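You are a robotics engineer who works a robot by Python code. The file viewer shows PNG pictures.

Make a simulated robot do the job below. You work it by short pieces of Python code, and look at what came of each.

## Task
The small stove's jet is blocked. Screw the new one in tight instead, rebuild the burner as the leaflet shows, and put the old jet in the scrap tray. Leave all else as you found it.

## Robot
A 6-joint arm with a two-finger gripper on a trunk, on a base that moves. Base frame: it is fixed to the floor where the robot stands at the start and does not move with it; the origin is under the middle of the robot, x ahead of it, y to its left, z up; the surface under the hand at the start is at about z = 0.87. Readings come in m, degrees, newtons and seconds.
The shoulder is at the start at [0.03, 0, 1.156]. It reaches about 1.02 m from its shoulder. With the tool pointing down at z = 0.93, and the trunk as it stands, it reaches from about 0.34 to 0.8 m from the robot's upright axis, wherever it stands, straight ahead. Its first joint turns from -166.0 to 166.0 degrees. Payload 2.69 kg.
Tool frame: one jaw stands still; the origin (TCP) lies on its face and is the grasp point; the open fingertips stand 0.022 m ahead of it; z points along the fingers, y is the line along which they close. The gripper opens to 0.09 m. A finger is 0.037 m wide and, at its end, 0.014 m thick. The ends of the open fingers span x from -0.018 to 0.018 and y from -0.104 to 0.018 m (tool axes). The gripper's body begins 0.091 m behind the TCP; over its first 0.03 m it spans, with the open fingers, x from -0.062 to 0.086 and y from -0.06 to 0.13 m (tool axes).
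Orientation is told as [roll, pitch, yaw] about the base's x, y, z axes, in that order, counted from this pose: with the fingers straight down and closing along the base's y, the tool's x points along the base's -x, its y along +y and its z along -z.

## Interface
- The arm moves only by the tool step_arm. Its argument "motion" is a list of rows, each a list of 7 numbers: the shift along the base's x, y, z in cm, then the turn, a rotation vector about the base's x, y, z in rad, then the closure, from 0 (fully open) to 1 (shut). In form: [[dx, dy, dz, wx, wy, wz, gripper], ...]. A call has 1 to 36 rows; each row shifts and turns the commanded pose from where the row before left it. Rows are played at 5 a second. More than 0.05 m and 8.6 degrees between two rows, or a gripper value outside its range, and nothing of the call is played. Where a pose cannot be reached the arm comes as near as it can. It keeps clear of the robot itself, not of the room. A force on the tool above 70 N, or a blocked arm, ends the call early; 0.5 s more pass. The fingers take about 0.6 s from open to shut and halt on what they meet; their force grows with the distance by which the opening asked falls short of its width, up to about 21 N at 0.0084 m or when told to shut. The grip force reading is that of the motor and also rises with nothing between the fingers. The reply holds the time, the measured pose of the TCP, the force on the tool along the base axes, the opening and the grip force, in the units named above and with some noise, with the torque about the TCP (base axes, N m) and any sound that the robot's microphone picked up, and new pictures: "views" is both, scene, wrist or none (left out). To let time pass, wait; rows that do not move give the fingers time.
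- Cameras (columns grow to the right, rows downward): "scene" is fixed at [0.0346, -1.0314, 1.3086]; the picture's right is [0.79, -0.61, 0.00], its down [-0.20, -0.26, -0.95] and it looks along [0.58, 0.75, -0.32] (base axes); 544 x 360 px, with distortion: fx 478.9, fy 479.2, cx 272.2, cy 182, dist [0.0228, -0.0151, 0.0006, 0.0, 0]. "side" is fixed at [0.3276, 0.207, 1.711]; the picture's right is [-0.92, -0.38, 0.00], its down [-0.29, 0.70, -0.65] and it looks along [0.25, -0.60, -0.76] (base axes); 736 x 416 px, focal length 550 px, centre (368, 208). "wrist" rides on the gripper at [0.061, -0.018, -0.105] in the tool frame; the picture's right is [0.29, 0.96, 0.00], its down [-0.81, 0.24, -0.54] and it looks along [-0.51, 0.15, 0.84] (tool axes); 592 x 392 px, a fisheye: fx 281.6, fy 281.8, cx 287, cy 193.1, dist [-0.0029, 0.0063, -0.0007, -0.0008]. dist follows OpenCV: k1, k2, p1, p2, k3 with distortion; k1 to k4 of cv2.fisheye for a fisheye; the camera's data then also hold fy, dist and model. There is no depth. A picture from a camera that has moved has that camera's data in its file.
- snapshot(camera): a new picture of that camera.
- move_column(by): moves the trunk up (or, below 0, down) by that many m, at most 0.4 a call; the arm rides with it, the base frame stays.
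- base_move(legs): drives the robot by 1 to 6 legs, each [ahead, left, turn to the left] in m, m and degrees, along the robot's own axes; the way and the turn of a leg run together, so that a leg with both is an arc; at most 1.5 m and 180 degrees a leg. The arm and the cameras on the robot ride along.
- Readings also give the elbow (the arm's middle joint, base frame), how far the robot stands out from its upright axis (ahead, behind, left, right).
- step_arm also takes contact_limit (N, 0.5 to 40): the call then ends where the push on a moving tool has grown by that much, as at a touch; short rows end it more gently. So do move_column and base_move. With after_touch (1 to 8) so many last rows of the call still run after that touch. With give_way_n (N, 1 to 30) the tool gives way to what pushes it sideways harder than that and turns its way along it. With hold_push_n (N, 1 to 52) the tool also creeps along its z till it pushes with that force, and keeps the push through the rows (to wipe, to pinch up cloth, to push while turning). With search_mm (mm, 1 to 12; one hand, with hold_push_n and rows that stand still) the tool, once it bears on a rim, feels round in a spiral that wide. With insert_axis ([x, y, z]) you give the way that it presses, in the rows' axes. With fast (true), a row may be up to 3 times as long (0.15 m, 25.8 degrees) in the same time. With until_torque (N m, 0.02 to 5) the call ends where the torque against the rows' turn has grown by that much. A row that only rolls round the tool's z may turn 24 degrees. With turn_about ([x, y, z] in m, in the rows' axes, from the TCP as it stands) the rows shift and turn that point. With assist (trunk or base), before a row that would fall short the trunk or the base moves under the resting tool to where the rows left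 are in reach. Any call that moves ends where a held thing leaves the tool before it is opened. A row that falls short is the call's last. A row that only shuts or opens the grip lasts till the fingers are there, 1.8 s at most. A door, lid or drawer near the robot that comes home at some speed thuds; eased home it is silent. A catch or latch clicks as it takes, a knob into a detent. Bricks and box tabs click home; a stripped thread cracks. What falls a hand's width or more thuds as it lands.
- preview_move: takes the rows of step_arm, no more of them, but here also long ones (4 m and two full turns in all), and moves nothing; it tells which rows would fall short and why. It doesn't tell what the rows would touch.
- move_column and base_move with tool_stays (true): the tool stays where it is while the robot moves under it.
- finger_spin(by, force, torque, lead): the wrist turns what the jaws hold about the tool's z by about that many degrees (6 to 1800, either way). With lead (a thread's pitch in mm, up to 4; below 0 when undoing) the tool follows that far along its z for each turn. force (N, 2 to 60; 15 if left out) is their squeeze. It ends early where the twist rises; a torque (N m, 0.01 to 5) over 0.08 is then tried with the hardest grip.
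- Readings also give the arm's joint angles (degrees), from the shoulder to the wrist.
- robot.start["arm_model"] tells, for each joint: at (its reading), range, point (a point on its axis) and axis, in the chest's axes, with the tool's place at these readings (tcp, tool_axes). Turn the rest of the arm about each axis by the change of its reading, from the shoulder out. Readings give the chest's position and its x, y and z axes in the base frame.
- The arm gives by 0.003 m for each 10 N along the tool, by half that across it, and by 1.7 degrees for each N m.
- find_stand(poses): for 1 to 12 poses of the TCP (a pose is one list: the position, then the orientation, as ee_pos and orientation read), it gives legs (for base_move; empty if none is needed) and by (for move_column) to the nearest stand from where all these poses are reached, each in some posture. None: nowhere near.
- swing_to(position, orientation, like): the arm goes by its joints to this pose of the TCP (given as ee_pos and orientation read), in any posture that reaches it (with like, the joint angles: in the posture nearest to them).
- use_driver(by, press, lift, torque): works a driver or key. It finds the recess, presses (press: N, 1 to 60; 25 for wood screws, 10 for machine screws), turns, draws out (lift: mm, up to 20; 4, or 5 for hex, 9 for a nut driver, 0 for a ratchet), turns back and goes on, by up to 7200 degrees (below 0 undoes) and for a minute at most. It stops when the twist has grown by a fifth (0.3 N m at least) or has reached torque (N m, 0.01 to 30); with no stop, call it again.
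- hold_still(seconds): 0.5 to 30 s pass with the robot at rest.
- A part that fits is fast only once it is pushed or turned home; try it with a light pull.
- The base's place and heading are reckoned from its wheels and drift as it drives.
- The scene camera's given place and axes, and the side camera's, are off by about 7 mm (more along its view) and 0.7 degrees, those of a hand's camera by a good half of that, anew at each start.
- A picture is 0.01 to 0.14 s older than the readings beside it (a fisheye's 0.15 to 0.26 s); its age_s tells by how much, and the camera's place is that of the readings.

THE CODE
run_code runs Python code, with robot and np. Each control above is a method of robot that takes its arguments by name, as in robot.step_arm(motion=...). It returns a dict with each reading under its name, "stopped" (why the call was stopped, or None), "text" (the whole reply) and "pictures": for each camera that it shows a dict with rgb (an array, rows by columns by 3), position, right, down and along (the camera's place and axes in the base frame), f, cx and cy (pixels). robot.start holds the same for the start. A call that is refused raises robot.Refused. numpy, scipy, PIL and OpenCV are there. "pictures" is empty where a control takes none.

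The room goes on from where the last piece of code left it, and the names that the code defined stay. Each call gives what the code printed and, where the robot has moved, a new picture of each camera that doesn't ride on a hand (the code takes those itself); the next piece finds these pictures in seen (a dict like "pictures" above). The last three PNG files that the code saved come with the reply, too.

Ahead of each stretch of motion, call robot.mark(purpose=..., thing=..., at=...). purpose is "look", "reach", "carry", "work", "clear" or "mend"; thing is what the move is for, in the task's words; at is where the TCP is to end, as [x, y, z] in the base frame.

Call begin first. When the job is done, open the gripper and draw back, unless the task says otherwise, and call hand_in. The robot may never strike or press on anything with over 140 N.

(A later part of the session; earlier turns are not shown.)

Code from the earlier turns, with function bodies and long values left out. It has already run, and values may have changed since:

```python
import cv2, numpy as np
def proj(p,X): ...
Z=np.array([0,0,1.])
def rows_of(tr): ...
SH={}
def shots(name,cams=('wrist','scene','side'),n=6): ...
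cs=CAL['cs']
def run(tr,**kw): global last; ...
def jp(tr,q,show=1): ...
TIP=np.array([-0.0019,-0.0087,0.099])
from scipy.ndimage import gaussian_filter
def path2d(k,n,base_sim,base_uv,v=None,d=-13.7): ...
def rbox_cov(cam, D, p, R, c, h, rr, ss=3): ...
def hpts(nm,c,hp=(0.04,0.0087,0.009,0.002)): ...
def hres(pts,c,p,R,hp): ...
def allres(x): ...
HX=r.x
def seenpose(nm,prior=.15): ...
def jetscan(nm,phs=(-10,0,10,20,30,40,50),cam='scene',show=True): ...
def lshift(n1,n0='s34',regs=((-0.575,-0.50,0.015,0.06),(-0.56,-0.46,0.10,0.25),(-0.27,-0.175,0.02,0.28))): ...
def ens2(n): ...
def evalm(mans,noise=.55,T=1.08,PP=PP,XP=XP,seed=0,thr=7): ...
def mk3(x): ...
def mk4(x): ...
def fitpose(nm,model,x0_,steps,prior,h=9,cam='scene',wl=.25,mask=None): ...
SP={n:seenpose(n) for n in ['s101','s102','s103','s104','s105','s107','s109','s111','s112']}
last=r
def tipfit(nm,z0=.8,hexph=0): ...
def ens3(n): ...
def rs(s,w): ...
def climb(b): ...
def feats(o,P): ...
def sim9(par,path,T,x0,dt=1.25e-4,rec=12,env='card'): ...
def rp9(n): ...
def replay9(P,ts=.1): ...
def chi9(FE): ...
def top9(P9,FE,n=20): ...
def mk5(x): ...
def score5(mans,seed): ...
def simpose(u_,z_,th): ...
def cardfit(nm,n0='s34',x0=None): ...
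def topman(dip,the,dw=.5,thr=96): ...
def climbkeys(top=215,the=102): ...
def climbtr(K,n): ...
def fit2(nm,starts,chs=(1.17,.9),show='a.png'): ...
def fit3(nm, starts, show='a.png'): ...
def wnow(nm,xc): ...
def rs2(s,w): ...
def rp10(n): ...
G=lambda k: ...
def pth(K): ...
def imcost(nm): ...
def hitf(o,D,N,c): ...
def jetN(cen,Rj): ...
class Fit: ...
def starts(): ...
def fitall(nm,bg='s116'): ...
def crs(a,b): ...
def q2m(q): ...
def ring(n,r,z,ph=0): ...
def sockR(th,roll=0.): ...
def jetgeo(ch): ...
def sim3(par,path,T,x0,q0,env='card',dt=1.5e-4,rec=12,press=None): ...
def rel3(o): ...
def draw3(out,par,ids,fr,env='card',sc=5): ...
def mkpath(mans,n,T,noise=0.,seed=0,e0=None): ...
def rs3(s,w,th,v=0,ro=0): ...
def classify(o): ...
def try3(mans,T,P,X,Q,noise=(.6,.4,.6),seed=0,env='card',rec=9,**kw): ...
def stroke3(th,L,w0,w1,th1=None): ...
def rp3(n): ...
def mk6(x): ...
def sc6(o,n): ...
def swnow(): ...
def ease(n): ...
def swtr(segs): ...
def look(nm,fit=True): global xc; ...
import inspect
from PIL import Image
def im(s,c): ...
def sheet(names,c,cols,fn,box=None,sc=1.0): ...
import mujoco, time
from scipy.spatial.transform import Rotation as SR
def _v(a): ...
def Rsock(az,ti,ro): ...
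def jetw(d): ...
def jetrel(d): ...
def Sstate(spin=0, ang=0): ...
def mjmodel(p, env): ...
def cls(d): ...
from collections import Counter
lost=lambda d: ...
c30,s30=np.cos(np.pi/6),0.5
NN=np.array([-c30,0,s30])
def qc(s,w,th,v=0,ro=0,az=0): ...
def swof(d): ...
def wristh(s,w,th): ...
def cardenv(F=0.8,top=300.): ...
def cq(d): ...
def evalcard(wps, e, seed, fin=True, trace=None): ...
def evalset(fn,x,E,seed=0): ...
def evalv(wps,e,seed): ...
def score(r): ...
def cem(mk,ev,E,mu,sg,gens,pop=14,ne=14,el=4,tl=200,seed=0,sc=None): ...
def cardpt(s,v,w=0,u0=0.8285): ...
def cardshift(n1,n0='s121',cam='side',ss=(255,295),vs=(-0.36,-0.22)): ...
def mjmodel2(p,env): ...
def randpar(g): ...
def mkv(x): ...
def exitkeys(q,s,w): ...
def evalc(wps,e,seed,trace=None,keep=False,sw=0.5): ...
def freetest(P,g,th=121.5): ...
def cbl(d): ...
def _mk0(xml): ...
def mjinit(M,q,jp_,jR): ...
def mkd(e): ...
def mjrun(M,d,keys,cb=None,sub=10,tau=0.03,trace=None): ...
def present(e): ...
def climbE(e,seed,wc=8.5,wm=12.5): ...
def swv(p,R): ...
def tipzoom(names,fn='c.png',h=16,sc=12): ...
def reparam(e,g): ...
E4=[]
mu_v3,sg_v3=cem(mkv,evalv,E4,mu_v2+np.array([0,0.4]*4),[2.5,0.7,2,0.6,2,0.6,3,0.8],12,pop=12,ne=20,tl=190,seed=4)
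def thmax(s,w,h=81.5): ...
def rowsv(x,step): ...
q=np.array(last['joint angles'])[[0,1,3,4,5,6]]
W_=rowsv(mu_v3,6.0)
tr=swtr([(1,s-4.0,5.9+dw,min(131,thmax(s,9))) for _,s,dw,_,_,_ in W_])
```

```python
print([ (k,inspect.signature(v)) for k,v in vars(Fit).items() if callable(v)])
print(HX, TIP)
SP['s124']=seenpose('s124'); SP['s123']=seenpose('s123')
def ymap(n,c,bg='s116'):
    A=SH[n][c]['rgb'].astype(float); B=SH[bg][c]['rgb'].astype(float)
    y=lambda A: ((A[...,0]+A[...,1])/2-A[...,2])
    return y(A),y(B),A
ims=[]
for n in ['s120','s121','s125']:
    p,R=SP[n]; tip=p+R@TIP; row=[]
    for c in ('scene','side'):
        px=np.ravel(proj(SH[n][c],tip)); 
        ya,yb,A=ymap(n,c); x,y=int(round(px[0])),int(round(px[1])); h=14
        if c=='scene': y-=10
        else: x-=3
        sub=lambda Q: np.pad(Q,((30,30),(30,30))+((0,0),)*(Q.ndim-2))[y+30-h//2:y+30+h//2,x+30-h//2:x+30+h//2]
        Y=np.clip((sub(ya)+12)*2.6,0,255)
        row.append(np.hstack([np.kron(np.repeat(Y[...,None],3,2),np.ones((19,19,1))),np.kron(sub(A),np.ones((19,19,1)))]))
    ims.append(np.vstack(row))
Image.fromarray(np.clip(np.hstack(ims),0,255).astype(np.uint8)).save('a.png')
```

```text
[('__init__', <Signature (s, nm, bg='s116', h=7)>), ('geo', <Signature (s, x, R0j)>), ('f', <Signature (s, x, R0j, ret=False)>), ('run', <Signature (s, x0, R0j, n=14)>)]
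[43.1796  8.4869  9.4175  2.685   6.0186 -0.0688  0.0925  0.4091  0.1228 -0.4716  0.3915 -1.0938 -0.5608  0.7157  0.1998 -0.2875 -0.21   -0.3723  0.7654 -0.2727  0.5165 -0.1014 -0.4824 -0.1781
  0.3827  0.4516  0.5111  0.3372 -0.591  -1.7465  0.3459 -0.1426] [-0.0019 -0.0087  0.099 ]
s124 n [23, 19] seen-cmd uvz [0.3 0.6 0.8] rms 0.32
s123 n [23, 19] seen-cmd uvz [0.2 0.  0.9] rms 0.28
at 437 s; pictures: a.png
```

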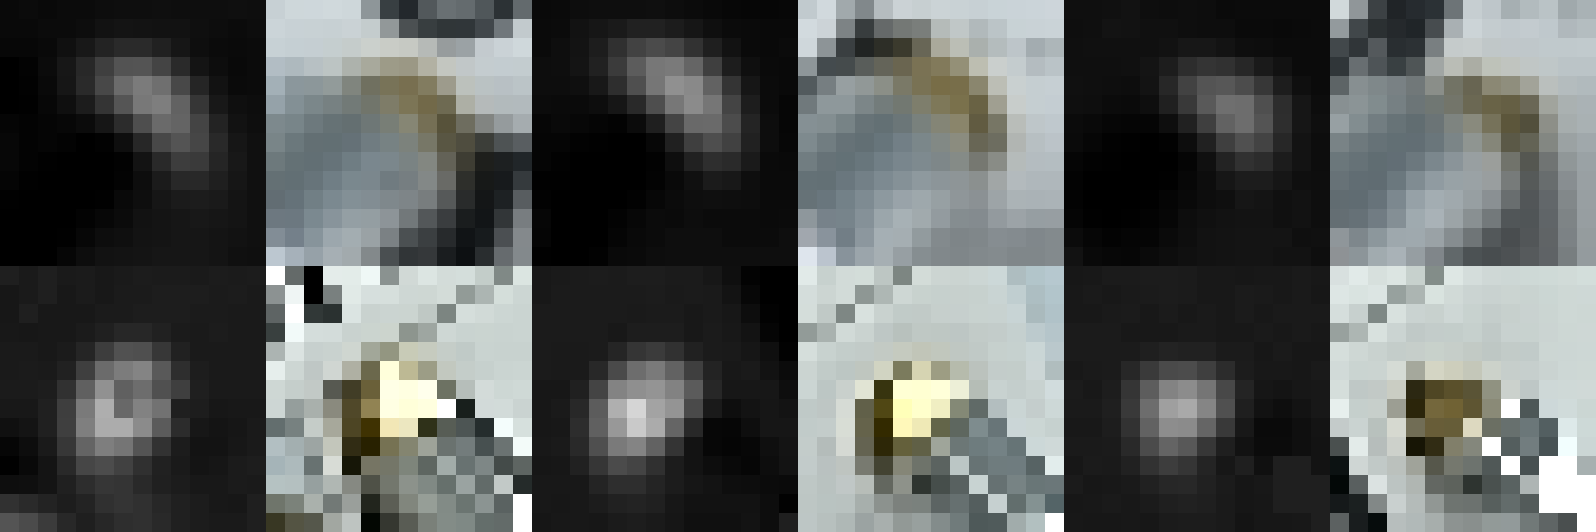

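```python
def hit_poly(o,D,Nn,bb):
    # convex set Nn x<=bb ; returns t_in (inf if missed) and normal index
    den=D@Nn.T; num=bb-Nn@o
    with np.errstate(divide='ignore',invalid='ignore'): t=num/den
    tin=np.where(den<0,t,-np.inf); tout=np.where(den>0,t,np.inf)
    a=tin.max(1); b=tout.min(1); return np.where(a<b,a,np.inf), Nn[tin.argmax(1)]
def prism(n,r,z0,z1,ph=0,c0=0,c1=0):
    an=np.radians(ph)+np.arange(n)*2*np.pi/n; Nn=[[np.cos(a),np.sin(a),0] for a in an]; bb=[r]*n
    Nn+=[[0,0,-1],[0,0,1]]; bb+=[-z0,z1]
    for c,z,sg in ((c0,z0,-1),(c1,z1,1)):
        if c>0:
            for a in an: Nn.append([np.cos(a)*.7071,np.sin(a)*.7071,sg*.7071]); bb.append(.7071*(r-c+sg*z))
    return np.array(Nn),np.array(bb,float)
G_head=prism(6,4.5,-4.15,4.15,0,1,1); G_sh=prism(14,2.75,4,9.15); G_so=prism(20,7.7,-20,0); G_rod=prism(10,4.2,-70,-20)
def sockframe(n,off=(0.7,1.3,-2.4)):
    p,R=SP[n]; Rs=R@np.diag([-1,-1,1.]) if (R[:,1]@Z)<0 else R
    return (p+R@TIP+HX[-3:]/1000)*1e3+Rs@np.array(off),Rs
def campos(c): return np.array(c['position'])*1e3
def rend(n,c,m,Rs,pj,Rj,ctr,h=8,ss=6):
    cam=SH[n][c]; x0,y0=ctr
    # local linearisation of the camera
    P0=m/1e3; px0=np.ravel(proj(cam,P0)); e1=np.array(cam['right']); vd=P0-np.array(cam['position']); vd/=np.linalg.norm(vd); e1=e1-vd*(e1@vd); e1/=np.linalg.norm(e1); e2=np.cross(vd,e1)
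    J=np.array([np.ravel(proj(cam,P0+e*1e-3))-px0 for e in (e1,e2)]).T
    gx=(np.arange(2*h*ss)+0.5)/ss-h-0.5; X,Y=np.meshgrid(gx+x0-px0[0],gx+y0-px0[1]); ab=np.linalg.solve(J,np.stack([X.ravel(),Y.ravel()]))
    o=campos(cam); D=m+ab[0][:,None]*e1+ab[1][:,None]*e2-o; D/=np.linalg.norm(D,axis=1)[:,None]
    res=[]
    for G,R_,p_ in ((G_head,Rs@Rj,m+Rs@pj),(G_sh,Rs@Rj,m+Rs@pj),(G_so,Rs,m),(G_rod,Rs,m)):
        t,nn=hit_poly(R_.T@(o-p_),D@R_,*G); res.append((t,nn@R_.T))
    T=np.array([r[0] for r in res]); k=T.argmin(0); hitm=np.isfinite(T.min(0)); nn=np.array([r[1] for r in res])[k,np.arange(len(k))]
    sh=0.75+0.35*nn[:,2]
    col=np.where((k<2)[:,None],np.array([125,105,50.]),np.array([130,142,150.]))*sh[:,None]
    col=np.where(hitm[:,None],col,np.array([200,205,205.]))
    return col.reshape(2*h*ss,2*h*ss,3),((k<2)&hitm).reshape(2*h*ss,-1),((k>=2)&hitm).reshape(2*h*ss,-1)
CO={'scene':np.array([0.,0]),'side':np.array([0.,0])}
print(np.ravel(proj(SH['s125']['scene'],SP['s125'][0]+SP['s125'][1]@TIP)),np.ravel(proj(SH['s125']['scene'],SH['s125']['cmd'][0]+SH['s125']['cmd'][1]@TIP)))
F_=Fit('s125'); print({k:(type(v),np.shape(v) if not isinstance(v,list) else len(v)) for k,v in vars(F_).items()}); print([type(x) for x in F_.data[0]],[np.shape(x) for x in F_.data[0] if not isinstance(x,dict)])
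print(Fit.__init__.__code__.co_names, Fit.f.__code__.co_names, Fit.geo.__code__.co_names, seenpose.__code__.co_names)
```

```text
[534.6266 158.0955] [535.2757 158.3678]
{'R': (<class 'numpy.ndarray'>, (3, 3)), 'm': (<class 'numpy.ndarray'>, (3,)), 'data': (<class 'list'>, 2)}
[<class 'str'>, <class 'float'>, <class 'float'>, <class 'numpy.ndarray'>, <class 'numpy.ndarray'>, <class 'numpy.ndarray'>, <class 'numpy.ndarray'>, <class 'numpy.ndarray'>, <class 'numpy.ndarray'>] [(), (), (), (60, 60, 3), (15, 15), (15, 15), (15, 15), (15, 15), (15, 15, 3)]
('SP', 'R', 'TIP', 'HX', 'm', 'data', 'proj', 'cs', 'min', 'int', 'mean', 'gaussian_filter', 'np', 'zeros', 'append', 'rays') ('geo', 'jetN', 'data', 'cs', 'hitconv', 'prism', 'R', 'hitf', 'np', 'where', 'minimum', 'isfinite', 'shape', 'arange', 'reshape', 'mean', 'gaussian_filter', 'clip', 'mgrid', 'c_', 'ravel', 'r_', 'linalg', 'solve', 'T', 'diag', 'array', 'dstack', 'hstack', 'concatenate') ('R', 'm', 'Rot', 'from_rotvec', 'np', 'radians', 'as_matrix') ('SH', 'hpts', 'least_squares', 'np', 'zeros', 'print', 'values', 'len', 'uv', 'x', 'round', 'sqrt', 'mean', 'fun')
at 437 s; pictures: none, as the robot has not moved
```

```python
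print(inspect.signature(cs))
from scipy.ndimage import gaussian_filter
def rend(n,c,m,Rs,pj,Rj,ctr,h=8,ss=6):
    cam=cs(n,c); x0,y0=ctr
    P0=m/1e3; px0=np.ravel(proj(cam,P0)); e1=np.array(cam['right']); vd=P0-np.array(cam['position']); vd/=np.linalg.norm(vd); e1=e1-vd*(e1@vd); e1/=np.linalg.norm(e1); e2=np.cross(vd,e1)
    J=np.array([np.ravel(proj(cam,P0+e*1e-3))-px0 for e in (e1,e2)]).T
    gx=(np.arange(2*h*ss)+0.5)/ss-h-0.5; X,Y=np.meshgrid(gx+x0-px0[0],gx+y0-px0[1]); ab=np.linalg.solve(J,np.stack([X.ravel(),Y.ravel()]))
    o=campos(cam); D=m+ab[0][:,None]*e1+ab[1][:,None]*e2-o; D/=np.linalg.norm(D,axis=1)[:,None]
    res=[]
    for G,R_,p_ in ((G_head,Rs@Rj,m+Rs@pj),(G_sh,Rs@Rj,m+Rs@pj),(G_so,Rs,m),(G_rod,Rs,m)):
        t,nn=hit_poly(R_.T@(o-p_),D@R_,*G); res.append((t,nn@R_.T))
    T=np.array([r[0] for r in res]); k=T.argmin(0); hitm=np.isfinite(T.min(0)); nn=np.array([r[1] for r in res])[k,np.arange(len(k))]
    sh=0.85+0.2*nn[:,2]
    col=np.where((k<2)[:,None],np.array([125,105,50.]),np.array([130,142,150.]))*sh[:,None]
    col=np.where(hitm[:,None],col,np.array([200,205,205.]))
    return col.reshape(2*h*ss,2*h*ss,3),((k<2)&hitm).reshape(2*h*ss,-1),((k>=2)&hitm).reshape(2*h*ss,-1)
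def compare(n,cands,off=(0.5,1.2,-2.0),fn='a.png',h=8,sc=13):
    m,Rs=sockframe(n,off); rowsI=[]
    for c in ('scene','side'):
        px=np.ravel(proj(cs(n,c),m/1e3)); x,y=int(round(px[0])),int(round(px[1]))
        A=np.pad(SH[n][c]['rgb'],((40,40),(40,40),(0,0)))[y+40-h:y+40+h,x+40-h:x+40+h]
        up=lambda A,f=Image.BICUBIC: np.array(Image.fromarray(np.clip(A,0,255).astype(np.uint8)).resize((2*h*sc,2*h*sc),f))
        r1=[up(A)]; r2=[up(A,Image.NEAREST)]
        for pj,Rj in cands:
            col,_,_=rend(n,c,m,Rs,np.array(pj,float),Rj,(x,y),h)
            lo=gaussian_filter(col.reshape(2*h,6,2*h,6,3).mean((1,3)),(0.5,0.5,0) if c=='scene' else (0.1,0.1,0))
            r1.append(up(lo)); r2.append(up(col))
        rowsI+=[np.hstack(r1),np.hstack(r2)]
    Image.fromarray(np.vstack(rowsI)).save(fn)
cands=[((0,0.3,2.8),Sstate(0,0)),((0,-0.3,2.3),Sstate(0,45)),((0,-1.5,3.0),Sstate(0,65)),((0,-0.8,1.5),Sstate(0,80)),((0,-0.5,-1),Sstate(0,87)),((0,-0.4,-3.5),Sstate(0,90))]
compare('s125',cands,fn='a.png'); compare('s121',cands,off=(1.0,1.4,-2.9),fn='b.png')
```

```text
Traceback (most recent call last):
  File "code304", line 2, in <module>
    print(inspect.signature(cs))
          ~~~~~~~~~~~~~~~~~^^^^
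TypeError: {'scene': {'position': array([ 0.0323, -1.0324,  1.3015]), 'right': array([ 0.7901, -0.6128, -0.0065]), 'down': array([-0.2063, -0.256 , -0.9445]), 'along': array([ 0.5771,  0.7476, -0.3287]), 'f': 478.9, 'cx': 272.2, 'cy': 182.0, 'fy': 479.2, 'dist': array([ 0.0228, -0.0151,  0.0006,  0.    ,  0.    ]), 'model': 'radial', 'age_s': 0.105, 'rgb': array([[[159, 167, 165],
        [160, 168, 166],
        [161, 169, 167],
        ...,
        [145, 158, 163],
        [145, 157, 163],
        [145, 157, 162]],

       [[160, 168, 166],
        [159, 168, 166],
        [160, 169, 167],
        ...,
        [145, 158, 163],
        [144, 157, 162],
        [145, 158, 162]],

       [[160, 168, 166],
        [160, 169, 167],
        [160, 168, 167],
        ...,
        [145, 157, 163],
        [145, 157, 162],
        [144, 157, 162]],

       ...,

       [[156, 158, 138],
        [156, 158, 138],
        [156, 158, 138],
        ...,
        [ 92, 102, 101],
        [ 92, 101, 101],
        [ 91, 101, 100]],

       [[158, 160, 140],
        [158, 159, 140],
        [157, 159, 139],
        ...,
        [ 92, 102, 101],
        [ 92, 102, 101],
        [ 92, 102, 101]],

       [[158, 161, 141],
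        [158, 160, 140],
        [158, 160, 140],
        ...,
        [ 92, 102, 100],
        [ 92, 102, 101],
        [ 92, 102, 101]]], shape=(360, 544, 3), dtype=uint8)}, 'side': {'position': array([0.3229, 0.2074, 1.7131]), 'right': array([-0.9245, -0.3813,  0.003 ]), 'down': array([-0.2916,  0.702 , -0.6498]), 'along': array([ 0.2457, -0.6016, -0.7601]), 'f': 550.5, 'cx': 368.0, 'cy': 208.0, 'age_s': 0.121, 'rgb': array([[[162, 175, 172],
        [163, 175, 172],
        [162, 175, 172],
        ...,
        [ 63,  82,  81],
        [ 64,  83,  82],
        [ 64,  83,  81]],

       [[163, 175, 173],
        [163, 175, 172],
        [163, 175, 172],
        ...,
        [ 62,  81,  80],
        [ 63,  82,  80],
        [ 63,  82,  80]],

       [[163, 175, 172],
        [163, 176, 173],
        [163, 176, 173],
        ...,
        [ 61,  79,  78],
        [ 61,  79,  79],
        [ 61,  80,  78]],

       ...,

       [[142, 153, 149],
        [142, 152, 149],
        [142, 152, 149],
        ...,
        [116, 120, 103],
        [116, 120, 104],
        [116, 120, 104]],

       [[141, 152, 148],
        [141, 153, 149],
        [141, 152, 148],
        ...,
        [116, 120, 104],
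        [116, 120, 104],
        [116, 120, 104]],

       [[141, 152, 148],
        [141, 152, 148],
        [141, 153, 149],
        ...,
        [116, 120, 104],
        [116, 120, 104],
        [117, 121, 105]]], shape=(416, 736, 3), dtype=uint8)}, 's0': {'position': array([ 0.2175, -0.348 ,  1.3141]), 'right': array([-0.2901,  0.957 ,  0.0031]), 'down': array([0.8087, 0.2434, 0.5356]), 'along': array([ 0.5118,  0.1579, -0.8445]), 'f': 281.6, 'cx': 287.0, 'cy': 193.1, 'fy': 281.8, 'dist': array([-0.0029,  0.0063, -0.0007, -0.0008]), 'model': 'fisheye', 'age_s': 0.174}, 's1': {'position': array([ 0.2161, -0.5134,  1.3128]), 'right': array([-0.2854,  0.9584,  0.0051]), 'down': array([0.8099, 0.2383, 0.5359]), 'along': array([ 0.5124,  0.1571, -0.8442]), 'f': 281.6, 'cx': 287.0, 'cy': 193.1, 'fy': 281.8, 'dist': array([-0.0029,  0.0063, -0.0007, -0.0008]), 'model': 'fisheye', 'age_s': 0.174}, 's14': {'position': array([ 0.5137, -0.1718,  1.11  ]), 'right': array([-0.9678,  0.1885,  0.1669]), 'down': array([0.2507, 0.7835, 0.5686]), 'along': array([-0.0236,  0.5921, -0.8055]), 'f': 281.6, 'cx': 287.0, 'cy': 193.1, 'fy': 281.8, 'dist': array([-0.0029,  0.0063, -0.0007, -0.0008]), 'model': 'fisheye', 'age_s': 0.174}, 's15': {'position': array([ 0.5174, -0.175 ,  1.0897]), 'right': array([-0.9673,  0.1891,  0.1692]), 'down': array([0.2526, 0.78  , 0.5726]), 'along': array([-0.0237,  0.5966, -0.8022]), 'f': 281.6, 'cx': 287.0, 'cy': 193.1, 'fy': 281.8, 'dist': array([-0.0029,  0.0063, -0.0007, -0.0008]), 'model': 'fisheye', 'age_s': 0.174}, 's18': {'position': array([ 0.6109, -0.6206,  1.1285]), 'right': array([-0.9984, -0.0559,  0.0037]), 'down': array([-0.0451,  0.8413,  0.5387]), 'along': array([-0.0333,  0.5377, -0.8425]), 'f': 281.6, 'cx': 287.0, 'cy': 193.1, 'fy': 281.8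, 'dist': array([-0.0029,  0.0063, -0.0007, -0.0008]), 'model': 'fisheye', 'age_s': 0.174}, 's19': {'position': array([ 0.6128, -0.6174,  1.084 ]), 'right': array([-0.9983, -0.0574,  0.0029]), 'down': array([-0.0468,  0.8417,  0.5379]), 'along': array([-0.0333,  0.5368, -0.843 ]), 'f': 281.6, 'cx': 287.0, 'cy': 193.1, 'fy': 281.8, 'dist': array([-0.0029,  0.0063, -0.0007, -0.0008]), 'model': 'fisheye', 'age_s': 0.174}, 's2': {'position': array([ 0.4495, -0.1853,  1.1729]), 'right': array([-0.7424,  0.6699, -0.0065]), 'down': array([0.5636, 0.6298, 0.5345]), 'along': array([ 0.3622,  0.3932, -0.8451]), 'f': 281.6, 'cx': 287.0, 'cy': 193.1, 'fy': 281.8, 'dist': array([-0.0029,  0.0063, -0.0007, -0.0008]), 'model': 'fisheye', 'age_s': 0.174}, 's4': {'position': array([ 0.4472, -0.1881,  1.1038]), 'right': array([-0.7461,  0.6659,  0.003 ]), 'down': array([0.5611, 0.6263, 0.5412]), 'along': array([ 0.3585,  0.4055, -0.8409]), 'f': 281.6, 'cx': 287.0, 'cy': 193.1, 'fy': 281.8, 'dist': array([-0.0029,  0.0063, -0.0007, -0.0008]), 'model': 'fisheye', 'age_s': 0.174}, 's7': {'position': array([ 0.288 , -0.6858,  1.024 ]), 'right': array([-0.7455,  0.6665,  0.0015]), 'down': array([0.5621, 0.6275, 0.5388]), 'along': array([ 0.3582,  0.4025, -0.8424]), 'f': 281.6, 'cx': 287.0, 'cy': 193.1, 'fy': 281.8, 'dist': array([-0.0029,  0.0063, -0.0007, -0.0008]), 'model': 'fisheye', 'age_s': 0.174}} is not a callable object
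at 437 s; pictures: none, as the robot has not moved
```

```python
from scipy.ndimage import gaussian_filter
def rend(n,c,m,Rs,pj,Rj,ctr,h=8,ss=6):
    cam=cs[c]; x0,y0=ctr
    P0=m/1e3; px0=np.ravel(proj(cam,P0)); e1=np.array(cam['right']); vd=P0-np.array(cam['position']); vd/=np.linalg.norm(vd); e1=e1-vd*(e1@vd); e1/=np.linalg.norm(e1); e2=np.cross(vd,e1)
    J=np.array([np.ravel(proj(cam,P0+e*1e-3))-px0 for e in (e1,e2)]).T
    gx=(np.arange(2*h*ss)+0.5)/ss-h-0.5; X,Y=np.meshgrid(gx+x0-px0[0],gx+y0-px0[1]); ab=np.linalg.solve(J,np.stack([X.ravel(),Y.ravel()]))
    o=campos(cam); D=m+ab[0][:,None]*e1+ab[1][:,None]*e2-o; D/=np.linalg.norm(D,axis=1)[:,None]
    res=[]
    for G,R_,p_ in ((G_head,Rs@Rj,m+Rs@pj),(G_sh,Rs@Rj,m+Rs@pj),(G_so,Rs,m),(G_rod,Rs,m)):
        t,nn=hit_poly(R_.T@(o-p_),D@R_,*G); res.append((t,nn@R_.T))
    T=np.array([r[0] for r in res]); k=T.argmin(0); hitm=np.isfinite(T.min(0)); nn=np.array([r[1] for r in res])[k,np.arange(len(k))]
    sh=0.85+0.2*nn[:,2]
    col=np.where((k<2)[:,None],np.array([125,105,50.]),np.array([130,142,150.]))*sh[:,None]
    col=np.where(hitm[:,None],col,np.array([200,205,205.]))
    return col.reshape(2*h*ss,2*h*ss,3),((k<2)&hitm).reshape(2*h*ss,-1),((k>=2)&hitm).reshape(2*h*ss,-1)
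def compare(n,cands,off=(0.5,1.2,-2.0),fn='a.png',h=8,sc=13):
    m,Rs=sockframe(n,off); rowsI=[]
    for c in ('scene','side'):
        px=np.ravel(proj(cs[c],m/1e3)); x,y=int(round(px[0])),int(round(px[1]))
        A=np.pad(SH[n][c]['rgb'],((40,40),(40,40),(0,0)))[y+40-h:y+40+h,x+40-h:x+40+h]
        up=lambda A,f=Image.BICUBIC: np.array(Image.fromarray(np.clip(A,0,255).astype(np.uint8)).resize((2*h*sc,2*h*sc),f))
        r1=[up(A)]; r2=[up(A,Image.NEAREST)]
        for pj,Rj in cands:
            col,_,_=rend(n,c,m,Rs,np.array(pj,float),Rj,(x,y),h)
            lo=gaussian_filter(col.reshape(2*h,6,2*h,6,3).mean((1,3)),(0.5,0.5,0) if c=='scene' else (0.1,0.1,0))
            r1.append(up(lo)); r2.append(up(col))
        rowsI+=[np.hstack(r1),np.hstack(r2)]
    Image.fromarray(np.vstack(rowsI)).save(fn)
cands=[((0,0.3,2.8),Sstate(0,0)),((0,-0.3,2.3),Sstate(0,45)),((0,-1.5,3.0),Sstate(0,65)),((0,-0.8,1.5),Sstate(0,80)),((0,-0.5,-1),Sstate(0,87)),((0,-0.4,-3.5),Sstate(0,90))]
compare('s125',cands,fn='a.png'); compare('s121',cands,off=(1.0,1.4,-2.9),fn='b.png')
```

```text
at 437 s; pictures: a.png, b.png
```

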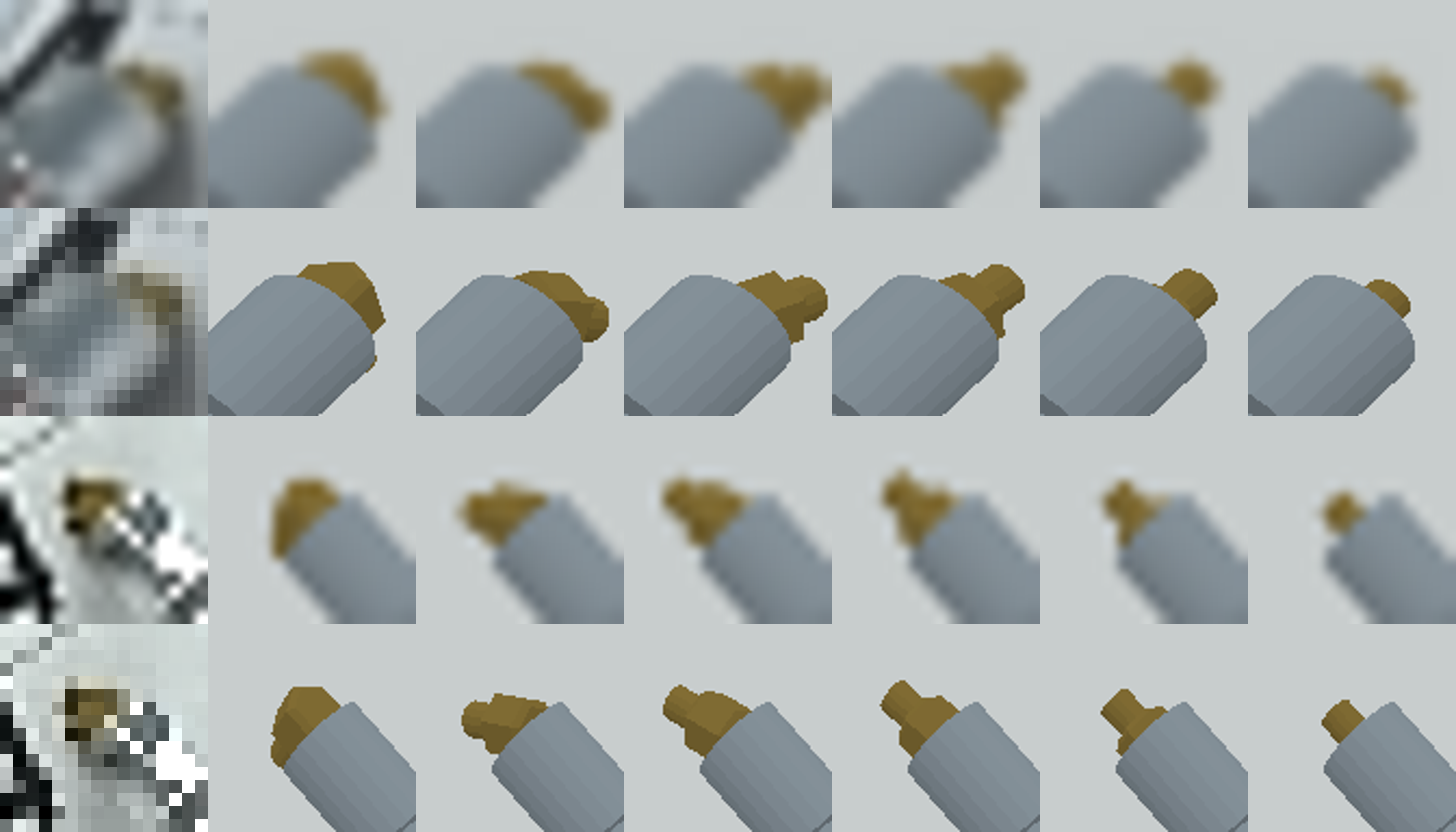

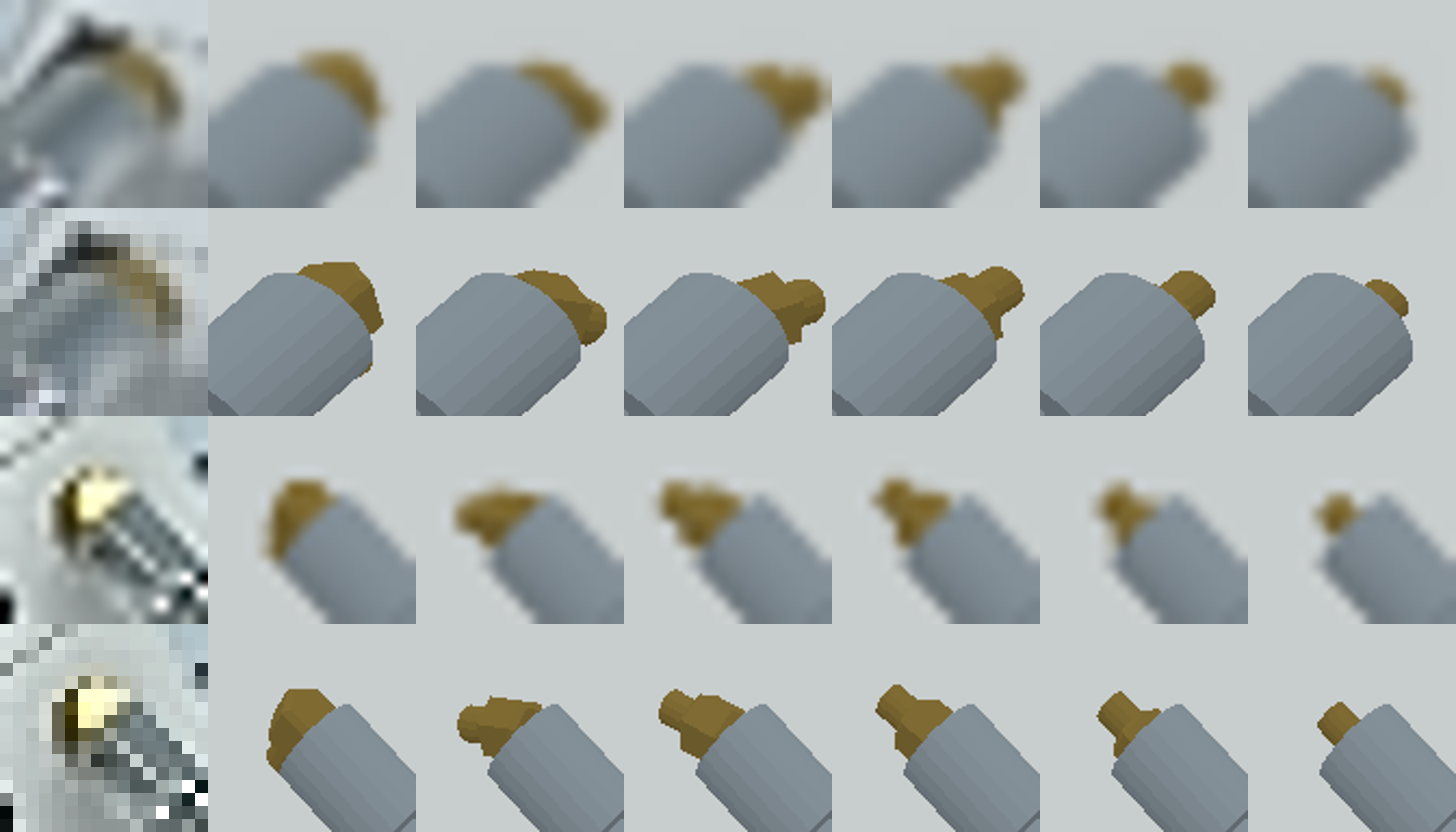

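```python
def findjet(n,c='wrist'):
    A=SH[n][c]['rgb'].astype(float); Y=((A[...,0]+A[...,1])/2-A[...,2])/(A.mean(2)+25)*(np.abs(A[...,0]-A[...,1])<0.3*A[...,0])
    Y=gaussian_filter(Y,2); y,x=np.unravel_index(Y[60:330,150:450].argmax(),(270,300)); return x+150,y+60
ims=[]
for n in ['s51','s52','s53','s54','s57','s60','s63','s67','s71','s80','s86','s93']:
    x,y=findjet(n); A=SH[n]['wrist']['rgb'][y-16:y+16,x-16:x+16].astype(float)
    A=255*(A/255)**0.6*1.15
    ims.append(np.array(Image.fromarray(np.clip(A,0,255).astype(np.uint8)).resize((256,256),Image.BICUBIC)))
Image.fromarray(np.vstack([np.hstack(ims[:6]),np.hstack(ims[6:])])).save('a.png')
ims=[]
for n in ['s112','s114','s116','s117','s118','s119']:
    x,y=findjet(n); A=SH[n]['wrist']['rgb'][max(0,y-40):y+40,x-40:x+40].astype(float)
    ims.append(np.array(Image.fromarray(np.clip(A,0,255).astype(np.uint8)).resize((256,256),Image.BICUBIC)))
Image.fromarray(np.hstack(ims)).save('b.png')
tipzoom(['s33','s34','s45','s116','s118'],h=14,sc=11)
```

```text
at 437 s; pictures: a.png, b.png, c.png
```

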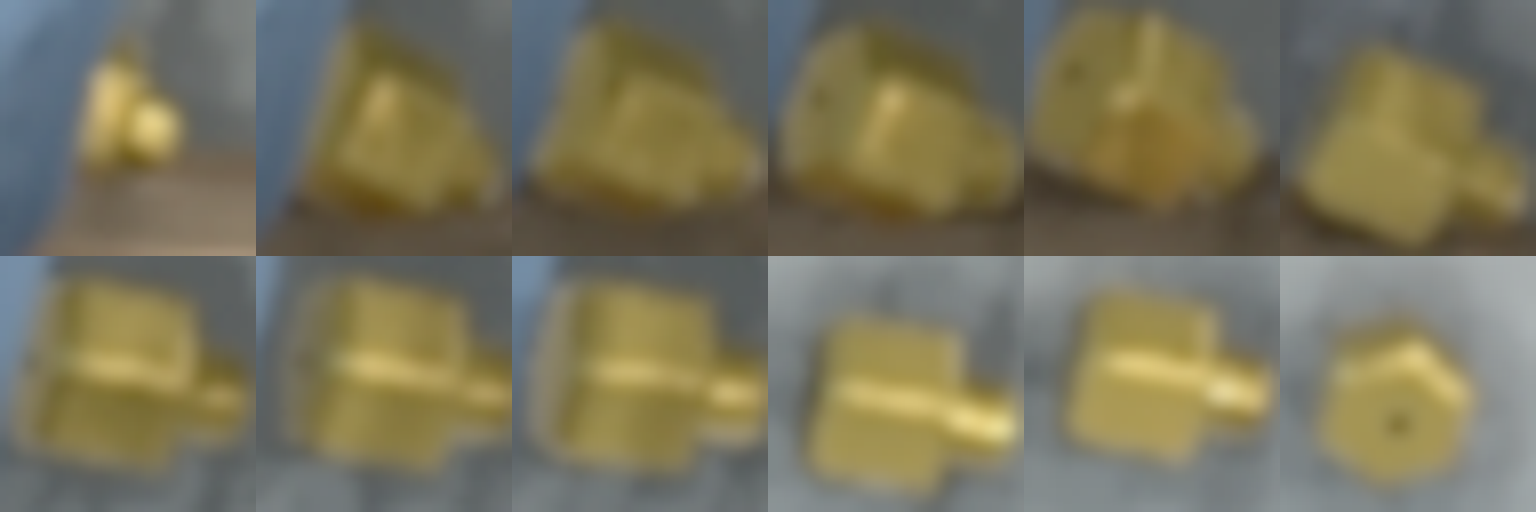

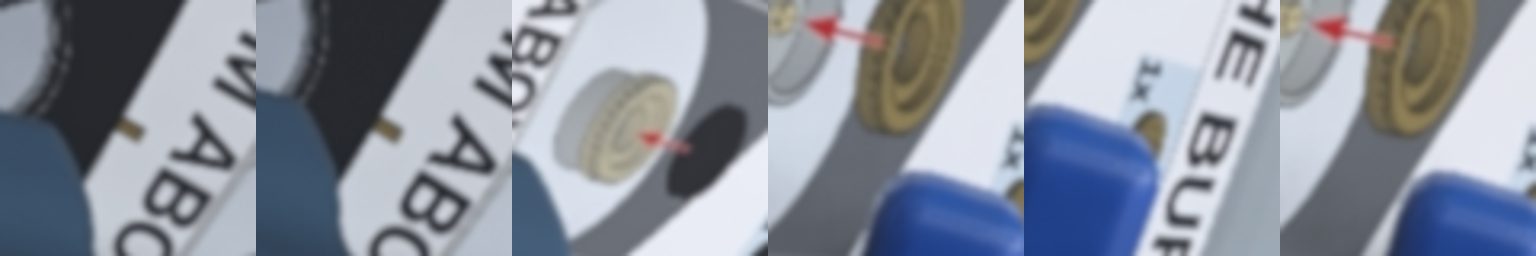

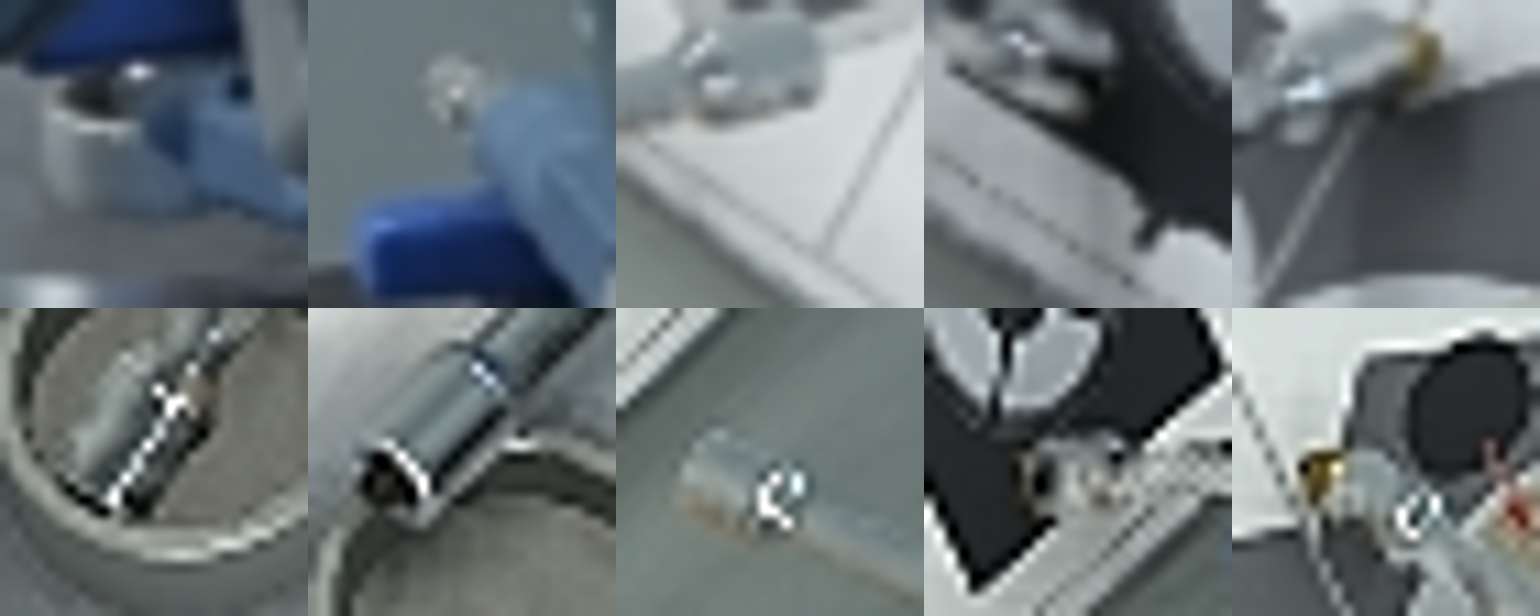

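```python
def obsfit(n,h=7):
    m,Rs=sockframe(n,(0,0,0)); out={}
    for c in ('scene','side'):
        px=np.ravel(proj(cs[c],m/1e3)); x,y=int(round(px[0])),int(round(px[1]))
        cut=lambda Q: np.pad(Q.astype(float),((40,40),(40,40),(0,0)),mode='edge')[y+40-h:y+40+h,x+40-h:x+40+h]
        A=cut(SH[n][c]['rgb']); B=cut(SH['s116'][c]['rgb'])
        out[c]=((x,y),A,B)
    return m,Rs,out,h
def jcost(O,n,pj,Rj,off,ret=False,ss=3):
    m,Rs,out,h=O; tot=0; vis=[]
    for c,(ctr,A,B) in out.items():
        _,aj,ak=rend(n,c,m+Rs@off,Rs,pj,Rj,ctr,h,ss)
        aj=aj.reshape(2*h,ss,2*h,ss).mean((1,3)); ak=ak.reshape(2*h,ss,2*h,ss).mean((1,3))
        sl=0.55 if c=='scene' else 0.2
        ye=(A[...,0]+A[...,1])/2-A[...,2]; L=A@[0.3,0.59,0.11]; LB=B@[0.3,0.59,0.11]
        X=np.c_[gaussian_filter(aj,0.95).ravel(),gaussian_filter(ak,0.95).ravel(),np.ones(aj.size)]
        pr=np.array([70 if c=='scene' else 85,-8,0]); Wp=np.diag([0.15,0.3,0.0])
        b=np.linalg.solve(X.T@X+Wp**2*4,X.T@ye.ravel()+Wp**2*4@pr); r1=(X@b-ye.ravel())/2.0
        j=gaussian_filter(aj,sl); k=gaussian_filter(ak,sl); gy,gx=np.mgrid[-1:1:2j*h,-1:1:2j*h]; bgw=(1-j-k)*LB
        wt=(1-np.clip(gaussian_filter(ak,0.7)*2.2,0,1))*np.clip(gaussian_filter(np.maximum(aj,(ye>12)*1.),1.0)*6,0.15,1)
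        X2=np.c_[j.ravel(),k.ravel(),bgw.ravel(),(bgw*gx).ravel(),(bgw*gy).ravel(),(bgw*gx*gy).ravel(),(bgw*gy*gy).ravel()]
        w_=wt.ravel(); Xw=X2*w_[:,None]; lam=np.diag([0.1,0.3,1,20,20,30,30]); b2=np.linalg.solve(Xw.T@Xw+lam**2,Xw.T@(L.ravel()*w_)+lam**2@[95,130,0.9,0,0,0,0])
        r2=(X2@b2-L.ravel())*w_/9
        tot+=np.sum(2*np.log1p(r1**2/2))+np.sum(2*np.log1p(r2**2/2))
        if ret: vis.append(np.hstack([ye*3+40,(X@b).reshape(ye.shape)*3+40,L,(X2@b2).reshape(L.shape),128+r2.reshape(L.shape)*25]))
    return (tot,np.vstack(vis)) if ret else tot
from scipy.optimize import minimize
def bestoff(O,n,pj,Rj,o0=np.array([0.7,1.3,-2.3]),sg=0.8):
    f=lambda o: jcost(O,n,pj,Rj,o)+np.sum(((o-o0)/sg)**2)*3
    o=o0.copy(); c0=f(o)
    for st in (0.9,0.45):
        for it in range(2):
            for ax in range(3):
                for sgn in (1,-1):
                    o2=o.copy(); o2[ax]+=sgn*st; c=f(o2)
                    if c<c0: c0,o=c,o2; break
    return c0,o
def outc(e,seed):
    g=np.random.default_rng(seed); M=e[1]; d=mkd(e); q0=cq(d); w0=q0[:3]@NN; keys=[]; ew=g.normal()*0.4; ev=g.normal()*1.0; e1=g.uniform(0.3,1.3)
    for i,(T,s,dw,th,v,ro) in enumerate(W_):
        keys.append((T,qc(s,w0+dw+ew*(i<5)+e1*min(1,(i+1)/3)+g.normal()*0.3,min(th,thmax(s,9)),ev*min(1,(i+1)/3)+g.normal()*0.3,q0[5])))
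    keys.append((0.6,keys[-1][1]))
    mjrun(M,d,keys,cb=lost); return cls(d),(e[0],M,d.qpos.copy(),d.ctrl.copy())
t0=time.time(); OUT=[]
for rep in range(3): OUT+=evalset(lambda x,e,s: outc(e,s),None,E4,seed=rep)
print(Counter(a for a,_ in OUT),round(time.time()-t0))
O=obsfit('s125'); sc_=[]
for i,(a,e) in enumerate(OUT):
    if a=='X' or (a=='N' and i%4): continue
    p,R=jetrel(mkd(e)); c0,o=bestoff(O,'s125',p,R); sc_.append((c0,i,a,p,R[:,2],o,e[2][13]*1e3))
    if time.time()-t0>200: break
sc_.sort(key=lambda x:x[0])
for x in sc_[:16]+sc_[16::8]: print(round(x[0]),x[1],x[2],np.round(x[3],1),np.round(x[4],2),np.round(x[5],1),round(x[6],1))
```

```text
Counter({'N': 92, 'P': 88, 'H': 32, 'S': 1}) 7
418 98 H [-0.1 -0.5  0.4] [-0.3  -0.35  0.89] [ 1.6  3.1 -2.3] -0.0
447 203 H [-0.2 -0.5  1.2] [-0.07 -0.47  0.88] [ 0.7  3.1 -2.8] -0.0
458 27 H [-0.1 -0.6 -0.4] [-0.35 -0.12  0.93] [ 2.1  1.8 -1.8] -0.0
469 51 H [-0.2 -0.5  1.4] [-0.13 -0.48  0.87] [ 1.2  2.7 -2.3] -0.0
473 69 P [-0.2 -0.4  0.9] [-0.17 -0.32  0.93] [ 1.2  2.2 -2.3] -0.1
485 76 H [-0.3 -0.4  0.8] [-0.36 -0.18  0.92] [ 1.6  2.2 -2.3] -0.0
491 204 H [ 0.2 -0.6  1.8] [ 0.05 -0.47  0.88] [ 0.2  2.2 -2.3] -0.0
493 120 P [-0.1 -0.6  1.3] [-0.11 -0.34  0.93] [ 0.2  2.7 -2.8] -0.0
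495 119 H [-0.2  0.4  2.5] [ 0.06 -0.63  0.78] [ 0.2  1.8 -2.3] 0.1
500 132 P [-0.2 -0.4  1.2] [ 0.1  -0.33  0.94] [ 0.2  1.8 -2.3] -0.0
502 140 N [-0.3 -0.2  0.5] [-0.18 -0.16  0.97] [ 1.2  1.3 -2.3] -0.1
502 12 N [-0.5 -0.4 -1. ] [-0.18  0.16  0.97] [ 1.2 -0.  -1.4] -0.1
505 164 H [ 0.1 -0.5  1.8] [-0.07 -0.39  0.92] [ 0.2  2.2 -2.7] -0.0
507 6 H [ 0.1 -0.5  1.9] [ 0.05 -0.44  0.9 ] [ 0.2  2.2 -2.8] -0.0
508 3 H [0.  0.3 2.4] [ 0.03 -0.58  0.82] [-0.2  2.2 -2.8] 0.3
509 89 P [-0.1 -0.6  1.4] [-0.12 -0.27  0.96] [ 0.2  2.2 -2.7] -0.1
513 10 P [-0.2 -0.4  1.6] [-0.07 -0.29  0.95] [ 0.2  1.8 -2.8] -0.0
524 0 N [-0.3 -0.2  0.3] [-0.18 -0.01  0.98] [ 0.7  0.8 -2.3] -0.1
542 148 H [-0.3  0.7  2.7] [ 0.07 -0.76  0.64] [ 0.2  1.3 -2.3] -0.0
548 65 P [-0.2 -0.7  0.5] [-0.05  0.03  1.  ] [ 0.7  0.8 -2.3] -0.1
554 56 P [ 0.2 -0.5  2. ] [ 0.12 -0.26  0.96] [-0.7  1.8 -3.2] -0.0
559 180 P [-0.2 -0.2  1.1] [-0.11 -0.08  0.99] [ 0.7  0.4 -2.3] -0.1
563 24 P [-0.1 -0.5  2. ] [-0.09 -0.18  0.98] [ 0.2  1.3 -2.8] -0.1
574 127 P [-0.  -0.6  2.5] [-0.02 -0.28  0.96] [-0.2  1.8 -3.2] -0.0
584 128 P [ 0.4 -0.7  2.1] [ 0.22 -0.15  0.97] [-1.1  1.3 -2.7] -0.1
588 79 P [-0.2 -0.1  1.6] [-0.12 -0.03  0.99] [ 0.2  0.4 -2.3] -0.1
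599 42 P [-0.2 -0.   2.7] [ 0.01 -0.33  0.94] [ 0.2  0.8 -2.8] -0.0
618 32 P [ 0.3 -0.3  2.3] [ 0.12 -0.13  0.98] [-0.2  0.8 -2.3] -0.0
628 26 P [ 0.1 -0.3  2.9] [ 0.07 -0.15  0.99] [-0.2  1.3 -3.2] -0.0
637 189 P [-0.5  0.2  3.5] [-0.   -0.28  0.96] [ 0.2  0.8 -3.2] -0.1
666 64 N [ 0.3 -0.2 -3.6] [0.14 0.24 0.96] [-1.6  0.4 -0.5] -0.1
699 142 P [0.2 0.4 3.6] [-0.02 -0.12  0.99] [-0.2  0.4 -3.2] -0.1
at 437 s; pictures: none, as the robot has not moved
```

```python
t0=time.time(); jcost(O,'s125',np.zeros(3),np.eye(3),np.zeros(3)); print(time.time()-t0)
def freefit(O,n,p0,R0j,o0=np.array([0.7,1.3,-2.3]),sg=0.8,its=(1.0,0.5,0.25)):
    def f(x):
        R=SR.from_rotvec(x[3:6]*0.2).as_matrix()@R0j
        return jcost(O,n,x[:3]+o0-x[6:],R,x[6:])+np.sum(((x[6:]-o0)/sg)**2)*3
    x=np.r_[p0,0,0,0,o0]; c0=f(x)
    for st in its:
        for it in range(3):
            imp=False
            for ax in range(9):
                for sgn in (1,-1):
                    x2=x.copy(); x2[ax]+=sgn*st; c=f(x2)
                    if c<c0: c0,x=c,x2; imp=True; break
            if not imp: break
    return c0,x[:3]+o0-x[6:],SR.from_rotvec(x[3:6]*0.2).as_matrix()@R0j,x[6:]
res=[]
rz=lambda a: SR.from_rotvec([0,0,np.radians(a)]).as_matrix()
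for az in (0,60,-60,120,-120,180):
    for el,p0 in ((0,(0,-0.5,2.5)),(45,(0,-0.5,1.0)),(-45,(0,-0.5,2.0))):
        res.append((*freefit(O,'s125',np.array(p0),rz(az)@Sstate(0,el)),az,el))
res.append((*freefit(O,'s125',np.array([0,0,-0.5]),Sstate(0,90)),0,90))
res.sort(key=lambda x:x[0])
for c0,p,R,o,az,el in res: print(round(c0),az,el,np.round(p,1),np.round(R[:,2],2),np.round(o,1))
vis=[jcost(O,'s125',r_[1],r_[2],r_[3],ret=True)[1] for r_ in res[:3]]
Image.fromarray(np.clip(np.kron(np.vstack(vis),np.ones((12,12))),0,255).astype(np.uint8)).save('b.png')
compare('s125',[(r_[1]+r_[3]-np.array([0.7,1.3,-2.3]),r_[2]) for r_ in res[:6]],off=(0.7,1.3,-2.3),fn='a.png'); print(time.time()-t0)
```

```text
0.022575855255126953
299 0 0 [-1.2 -0.2  2.8] [-0.08 -0.8  -0.6 ] [ 1.4  1.  -1.5]
311 -120 -45 [-1.2  0.   2.8] [-0.24 -0.67 -0.71] [ 1.2  0.8 -1.5]
313 -60 -45 [-1.2  0.5  2.8] [-0.3  -0.68 -0.67] [ 1.   0.3 -1.5]
314 0 -45 [-1.5 -0.2  3. ] [-0.15 -0.72 -0.68] [ 1.4  1.3 -1.5]
323 -60 0 [-0.5  0.5  2.5] [-0.29 -0.81 -0.5 ] [ 0.7  0.3 -1.3]
328 120 -45 [-1.8 -0.5  2. ] [ 0.64  0.48 -0.59] [ 1.7  1.3 -1.3]
335 120 0 [-1.5 -1.2  3. ] [ 0.71  0.58 -0.39] [ 1.2  2.  -1.8]
363 180 -45 [-1.   0.5  2. ] [ 0.27  0.44 -0.85] [ 0.7  0.3 -1.3]
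365 -60 45 [-0.   0.5  0. ] [-0.38 -0.4   0.83] [ 2.   2.3 -1.8]
378 60 0 [-1.8 -0.7  2.8] [ 0.75  0.03 -0.66] [ 1.7  1.5 -1.5]
382 60 -45 [-2.  -0.5  2.2] [ 0.65 -0.39 -0.65] [ 1.7  1.3 -1.3]
392 180 0 [-1.8 -1.   2.5] [ 0.3   0.81 -0.51] [ 1.4  1.3 -1.3]
395 -120 45 [ 0.   0.8 -1. ] [-0.45 -0.21  0.87] [ 2.2  1.3 -1.3]
409 -120 0 [ 0.8 -1.   1.5] [-0.81  0.4  -0.42] [-0.1  2.3 -1. ]
412 60 45 [-2.  0.  1.] [ 0.26 -0.48  0.84] [ 1.2  1.8 -1.8]
413 0 45 [-2.   0.5  1.5] [ 0.22 -0.54  0.81] [ 1.4  1.5 -1.8]
414 120 45 [-2.5 -1.   1.8] [ 0.85  0.53 -0.08] [ 2.   2.  -1.3]
457 180 45 [-0.5 -2.  -1.2] [-0.46  0.23  0.86] [ 2.2  1.3 -1.3]
473 0 90 [-1.5 -1.  -0.2] [-0. -0.  1.] [ 1.2  1.3 -2. ]
34.65568208694458
at 437 s; pictures: b.png, a.png
```

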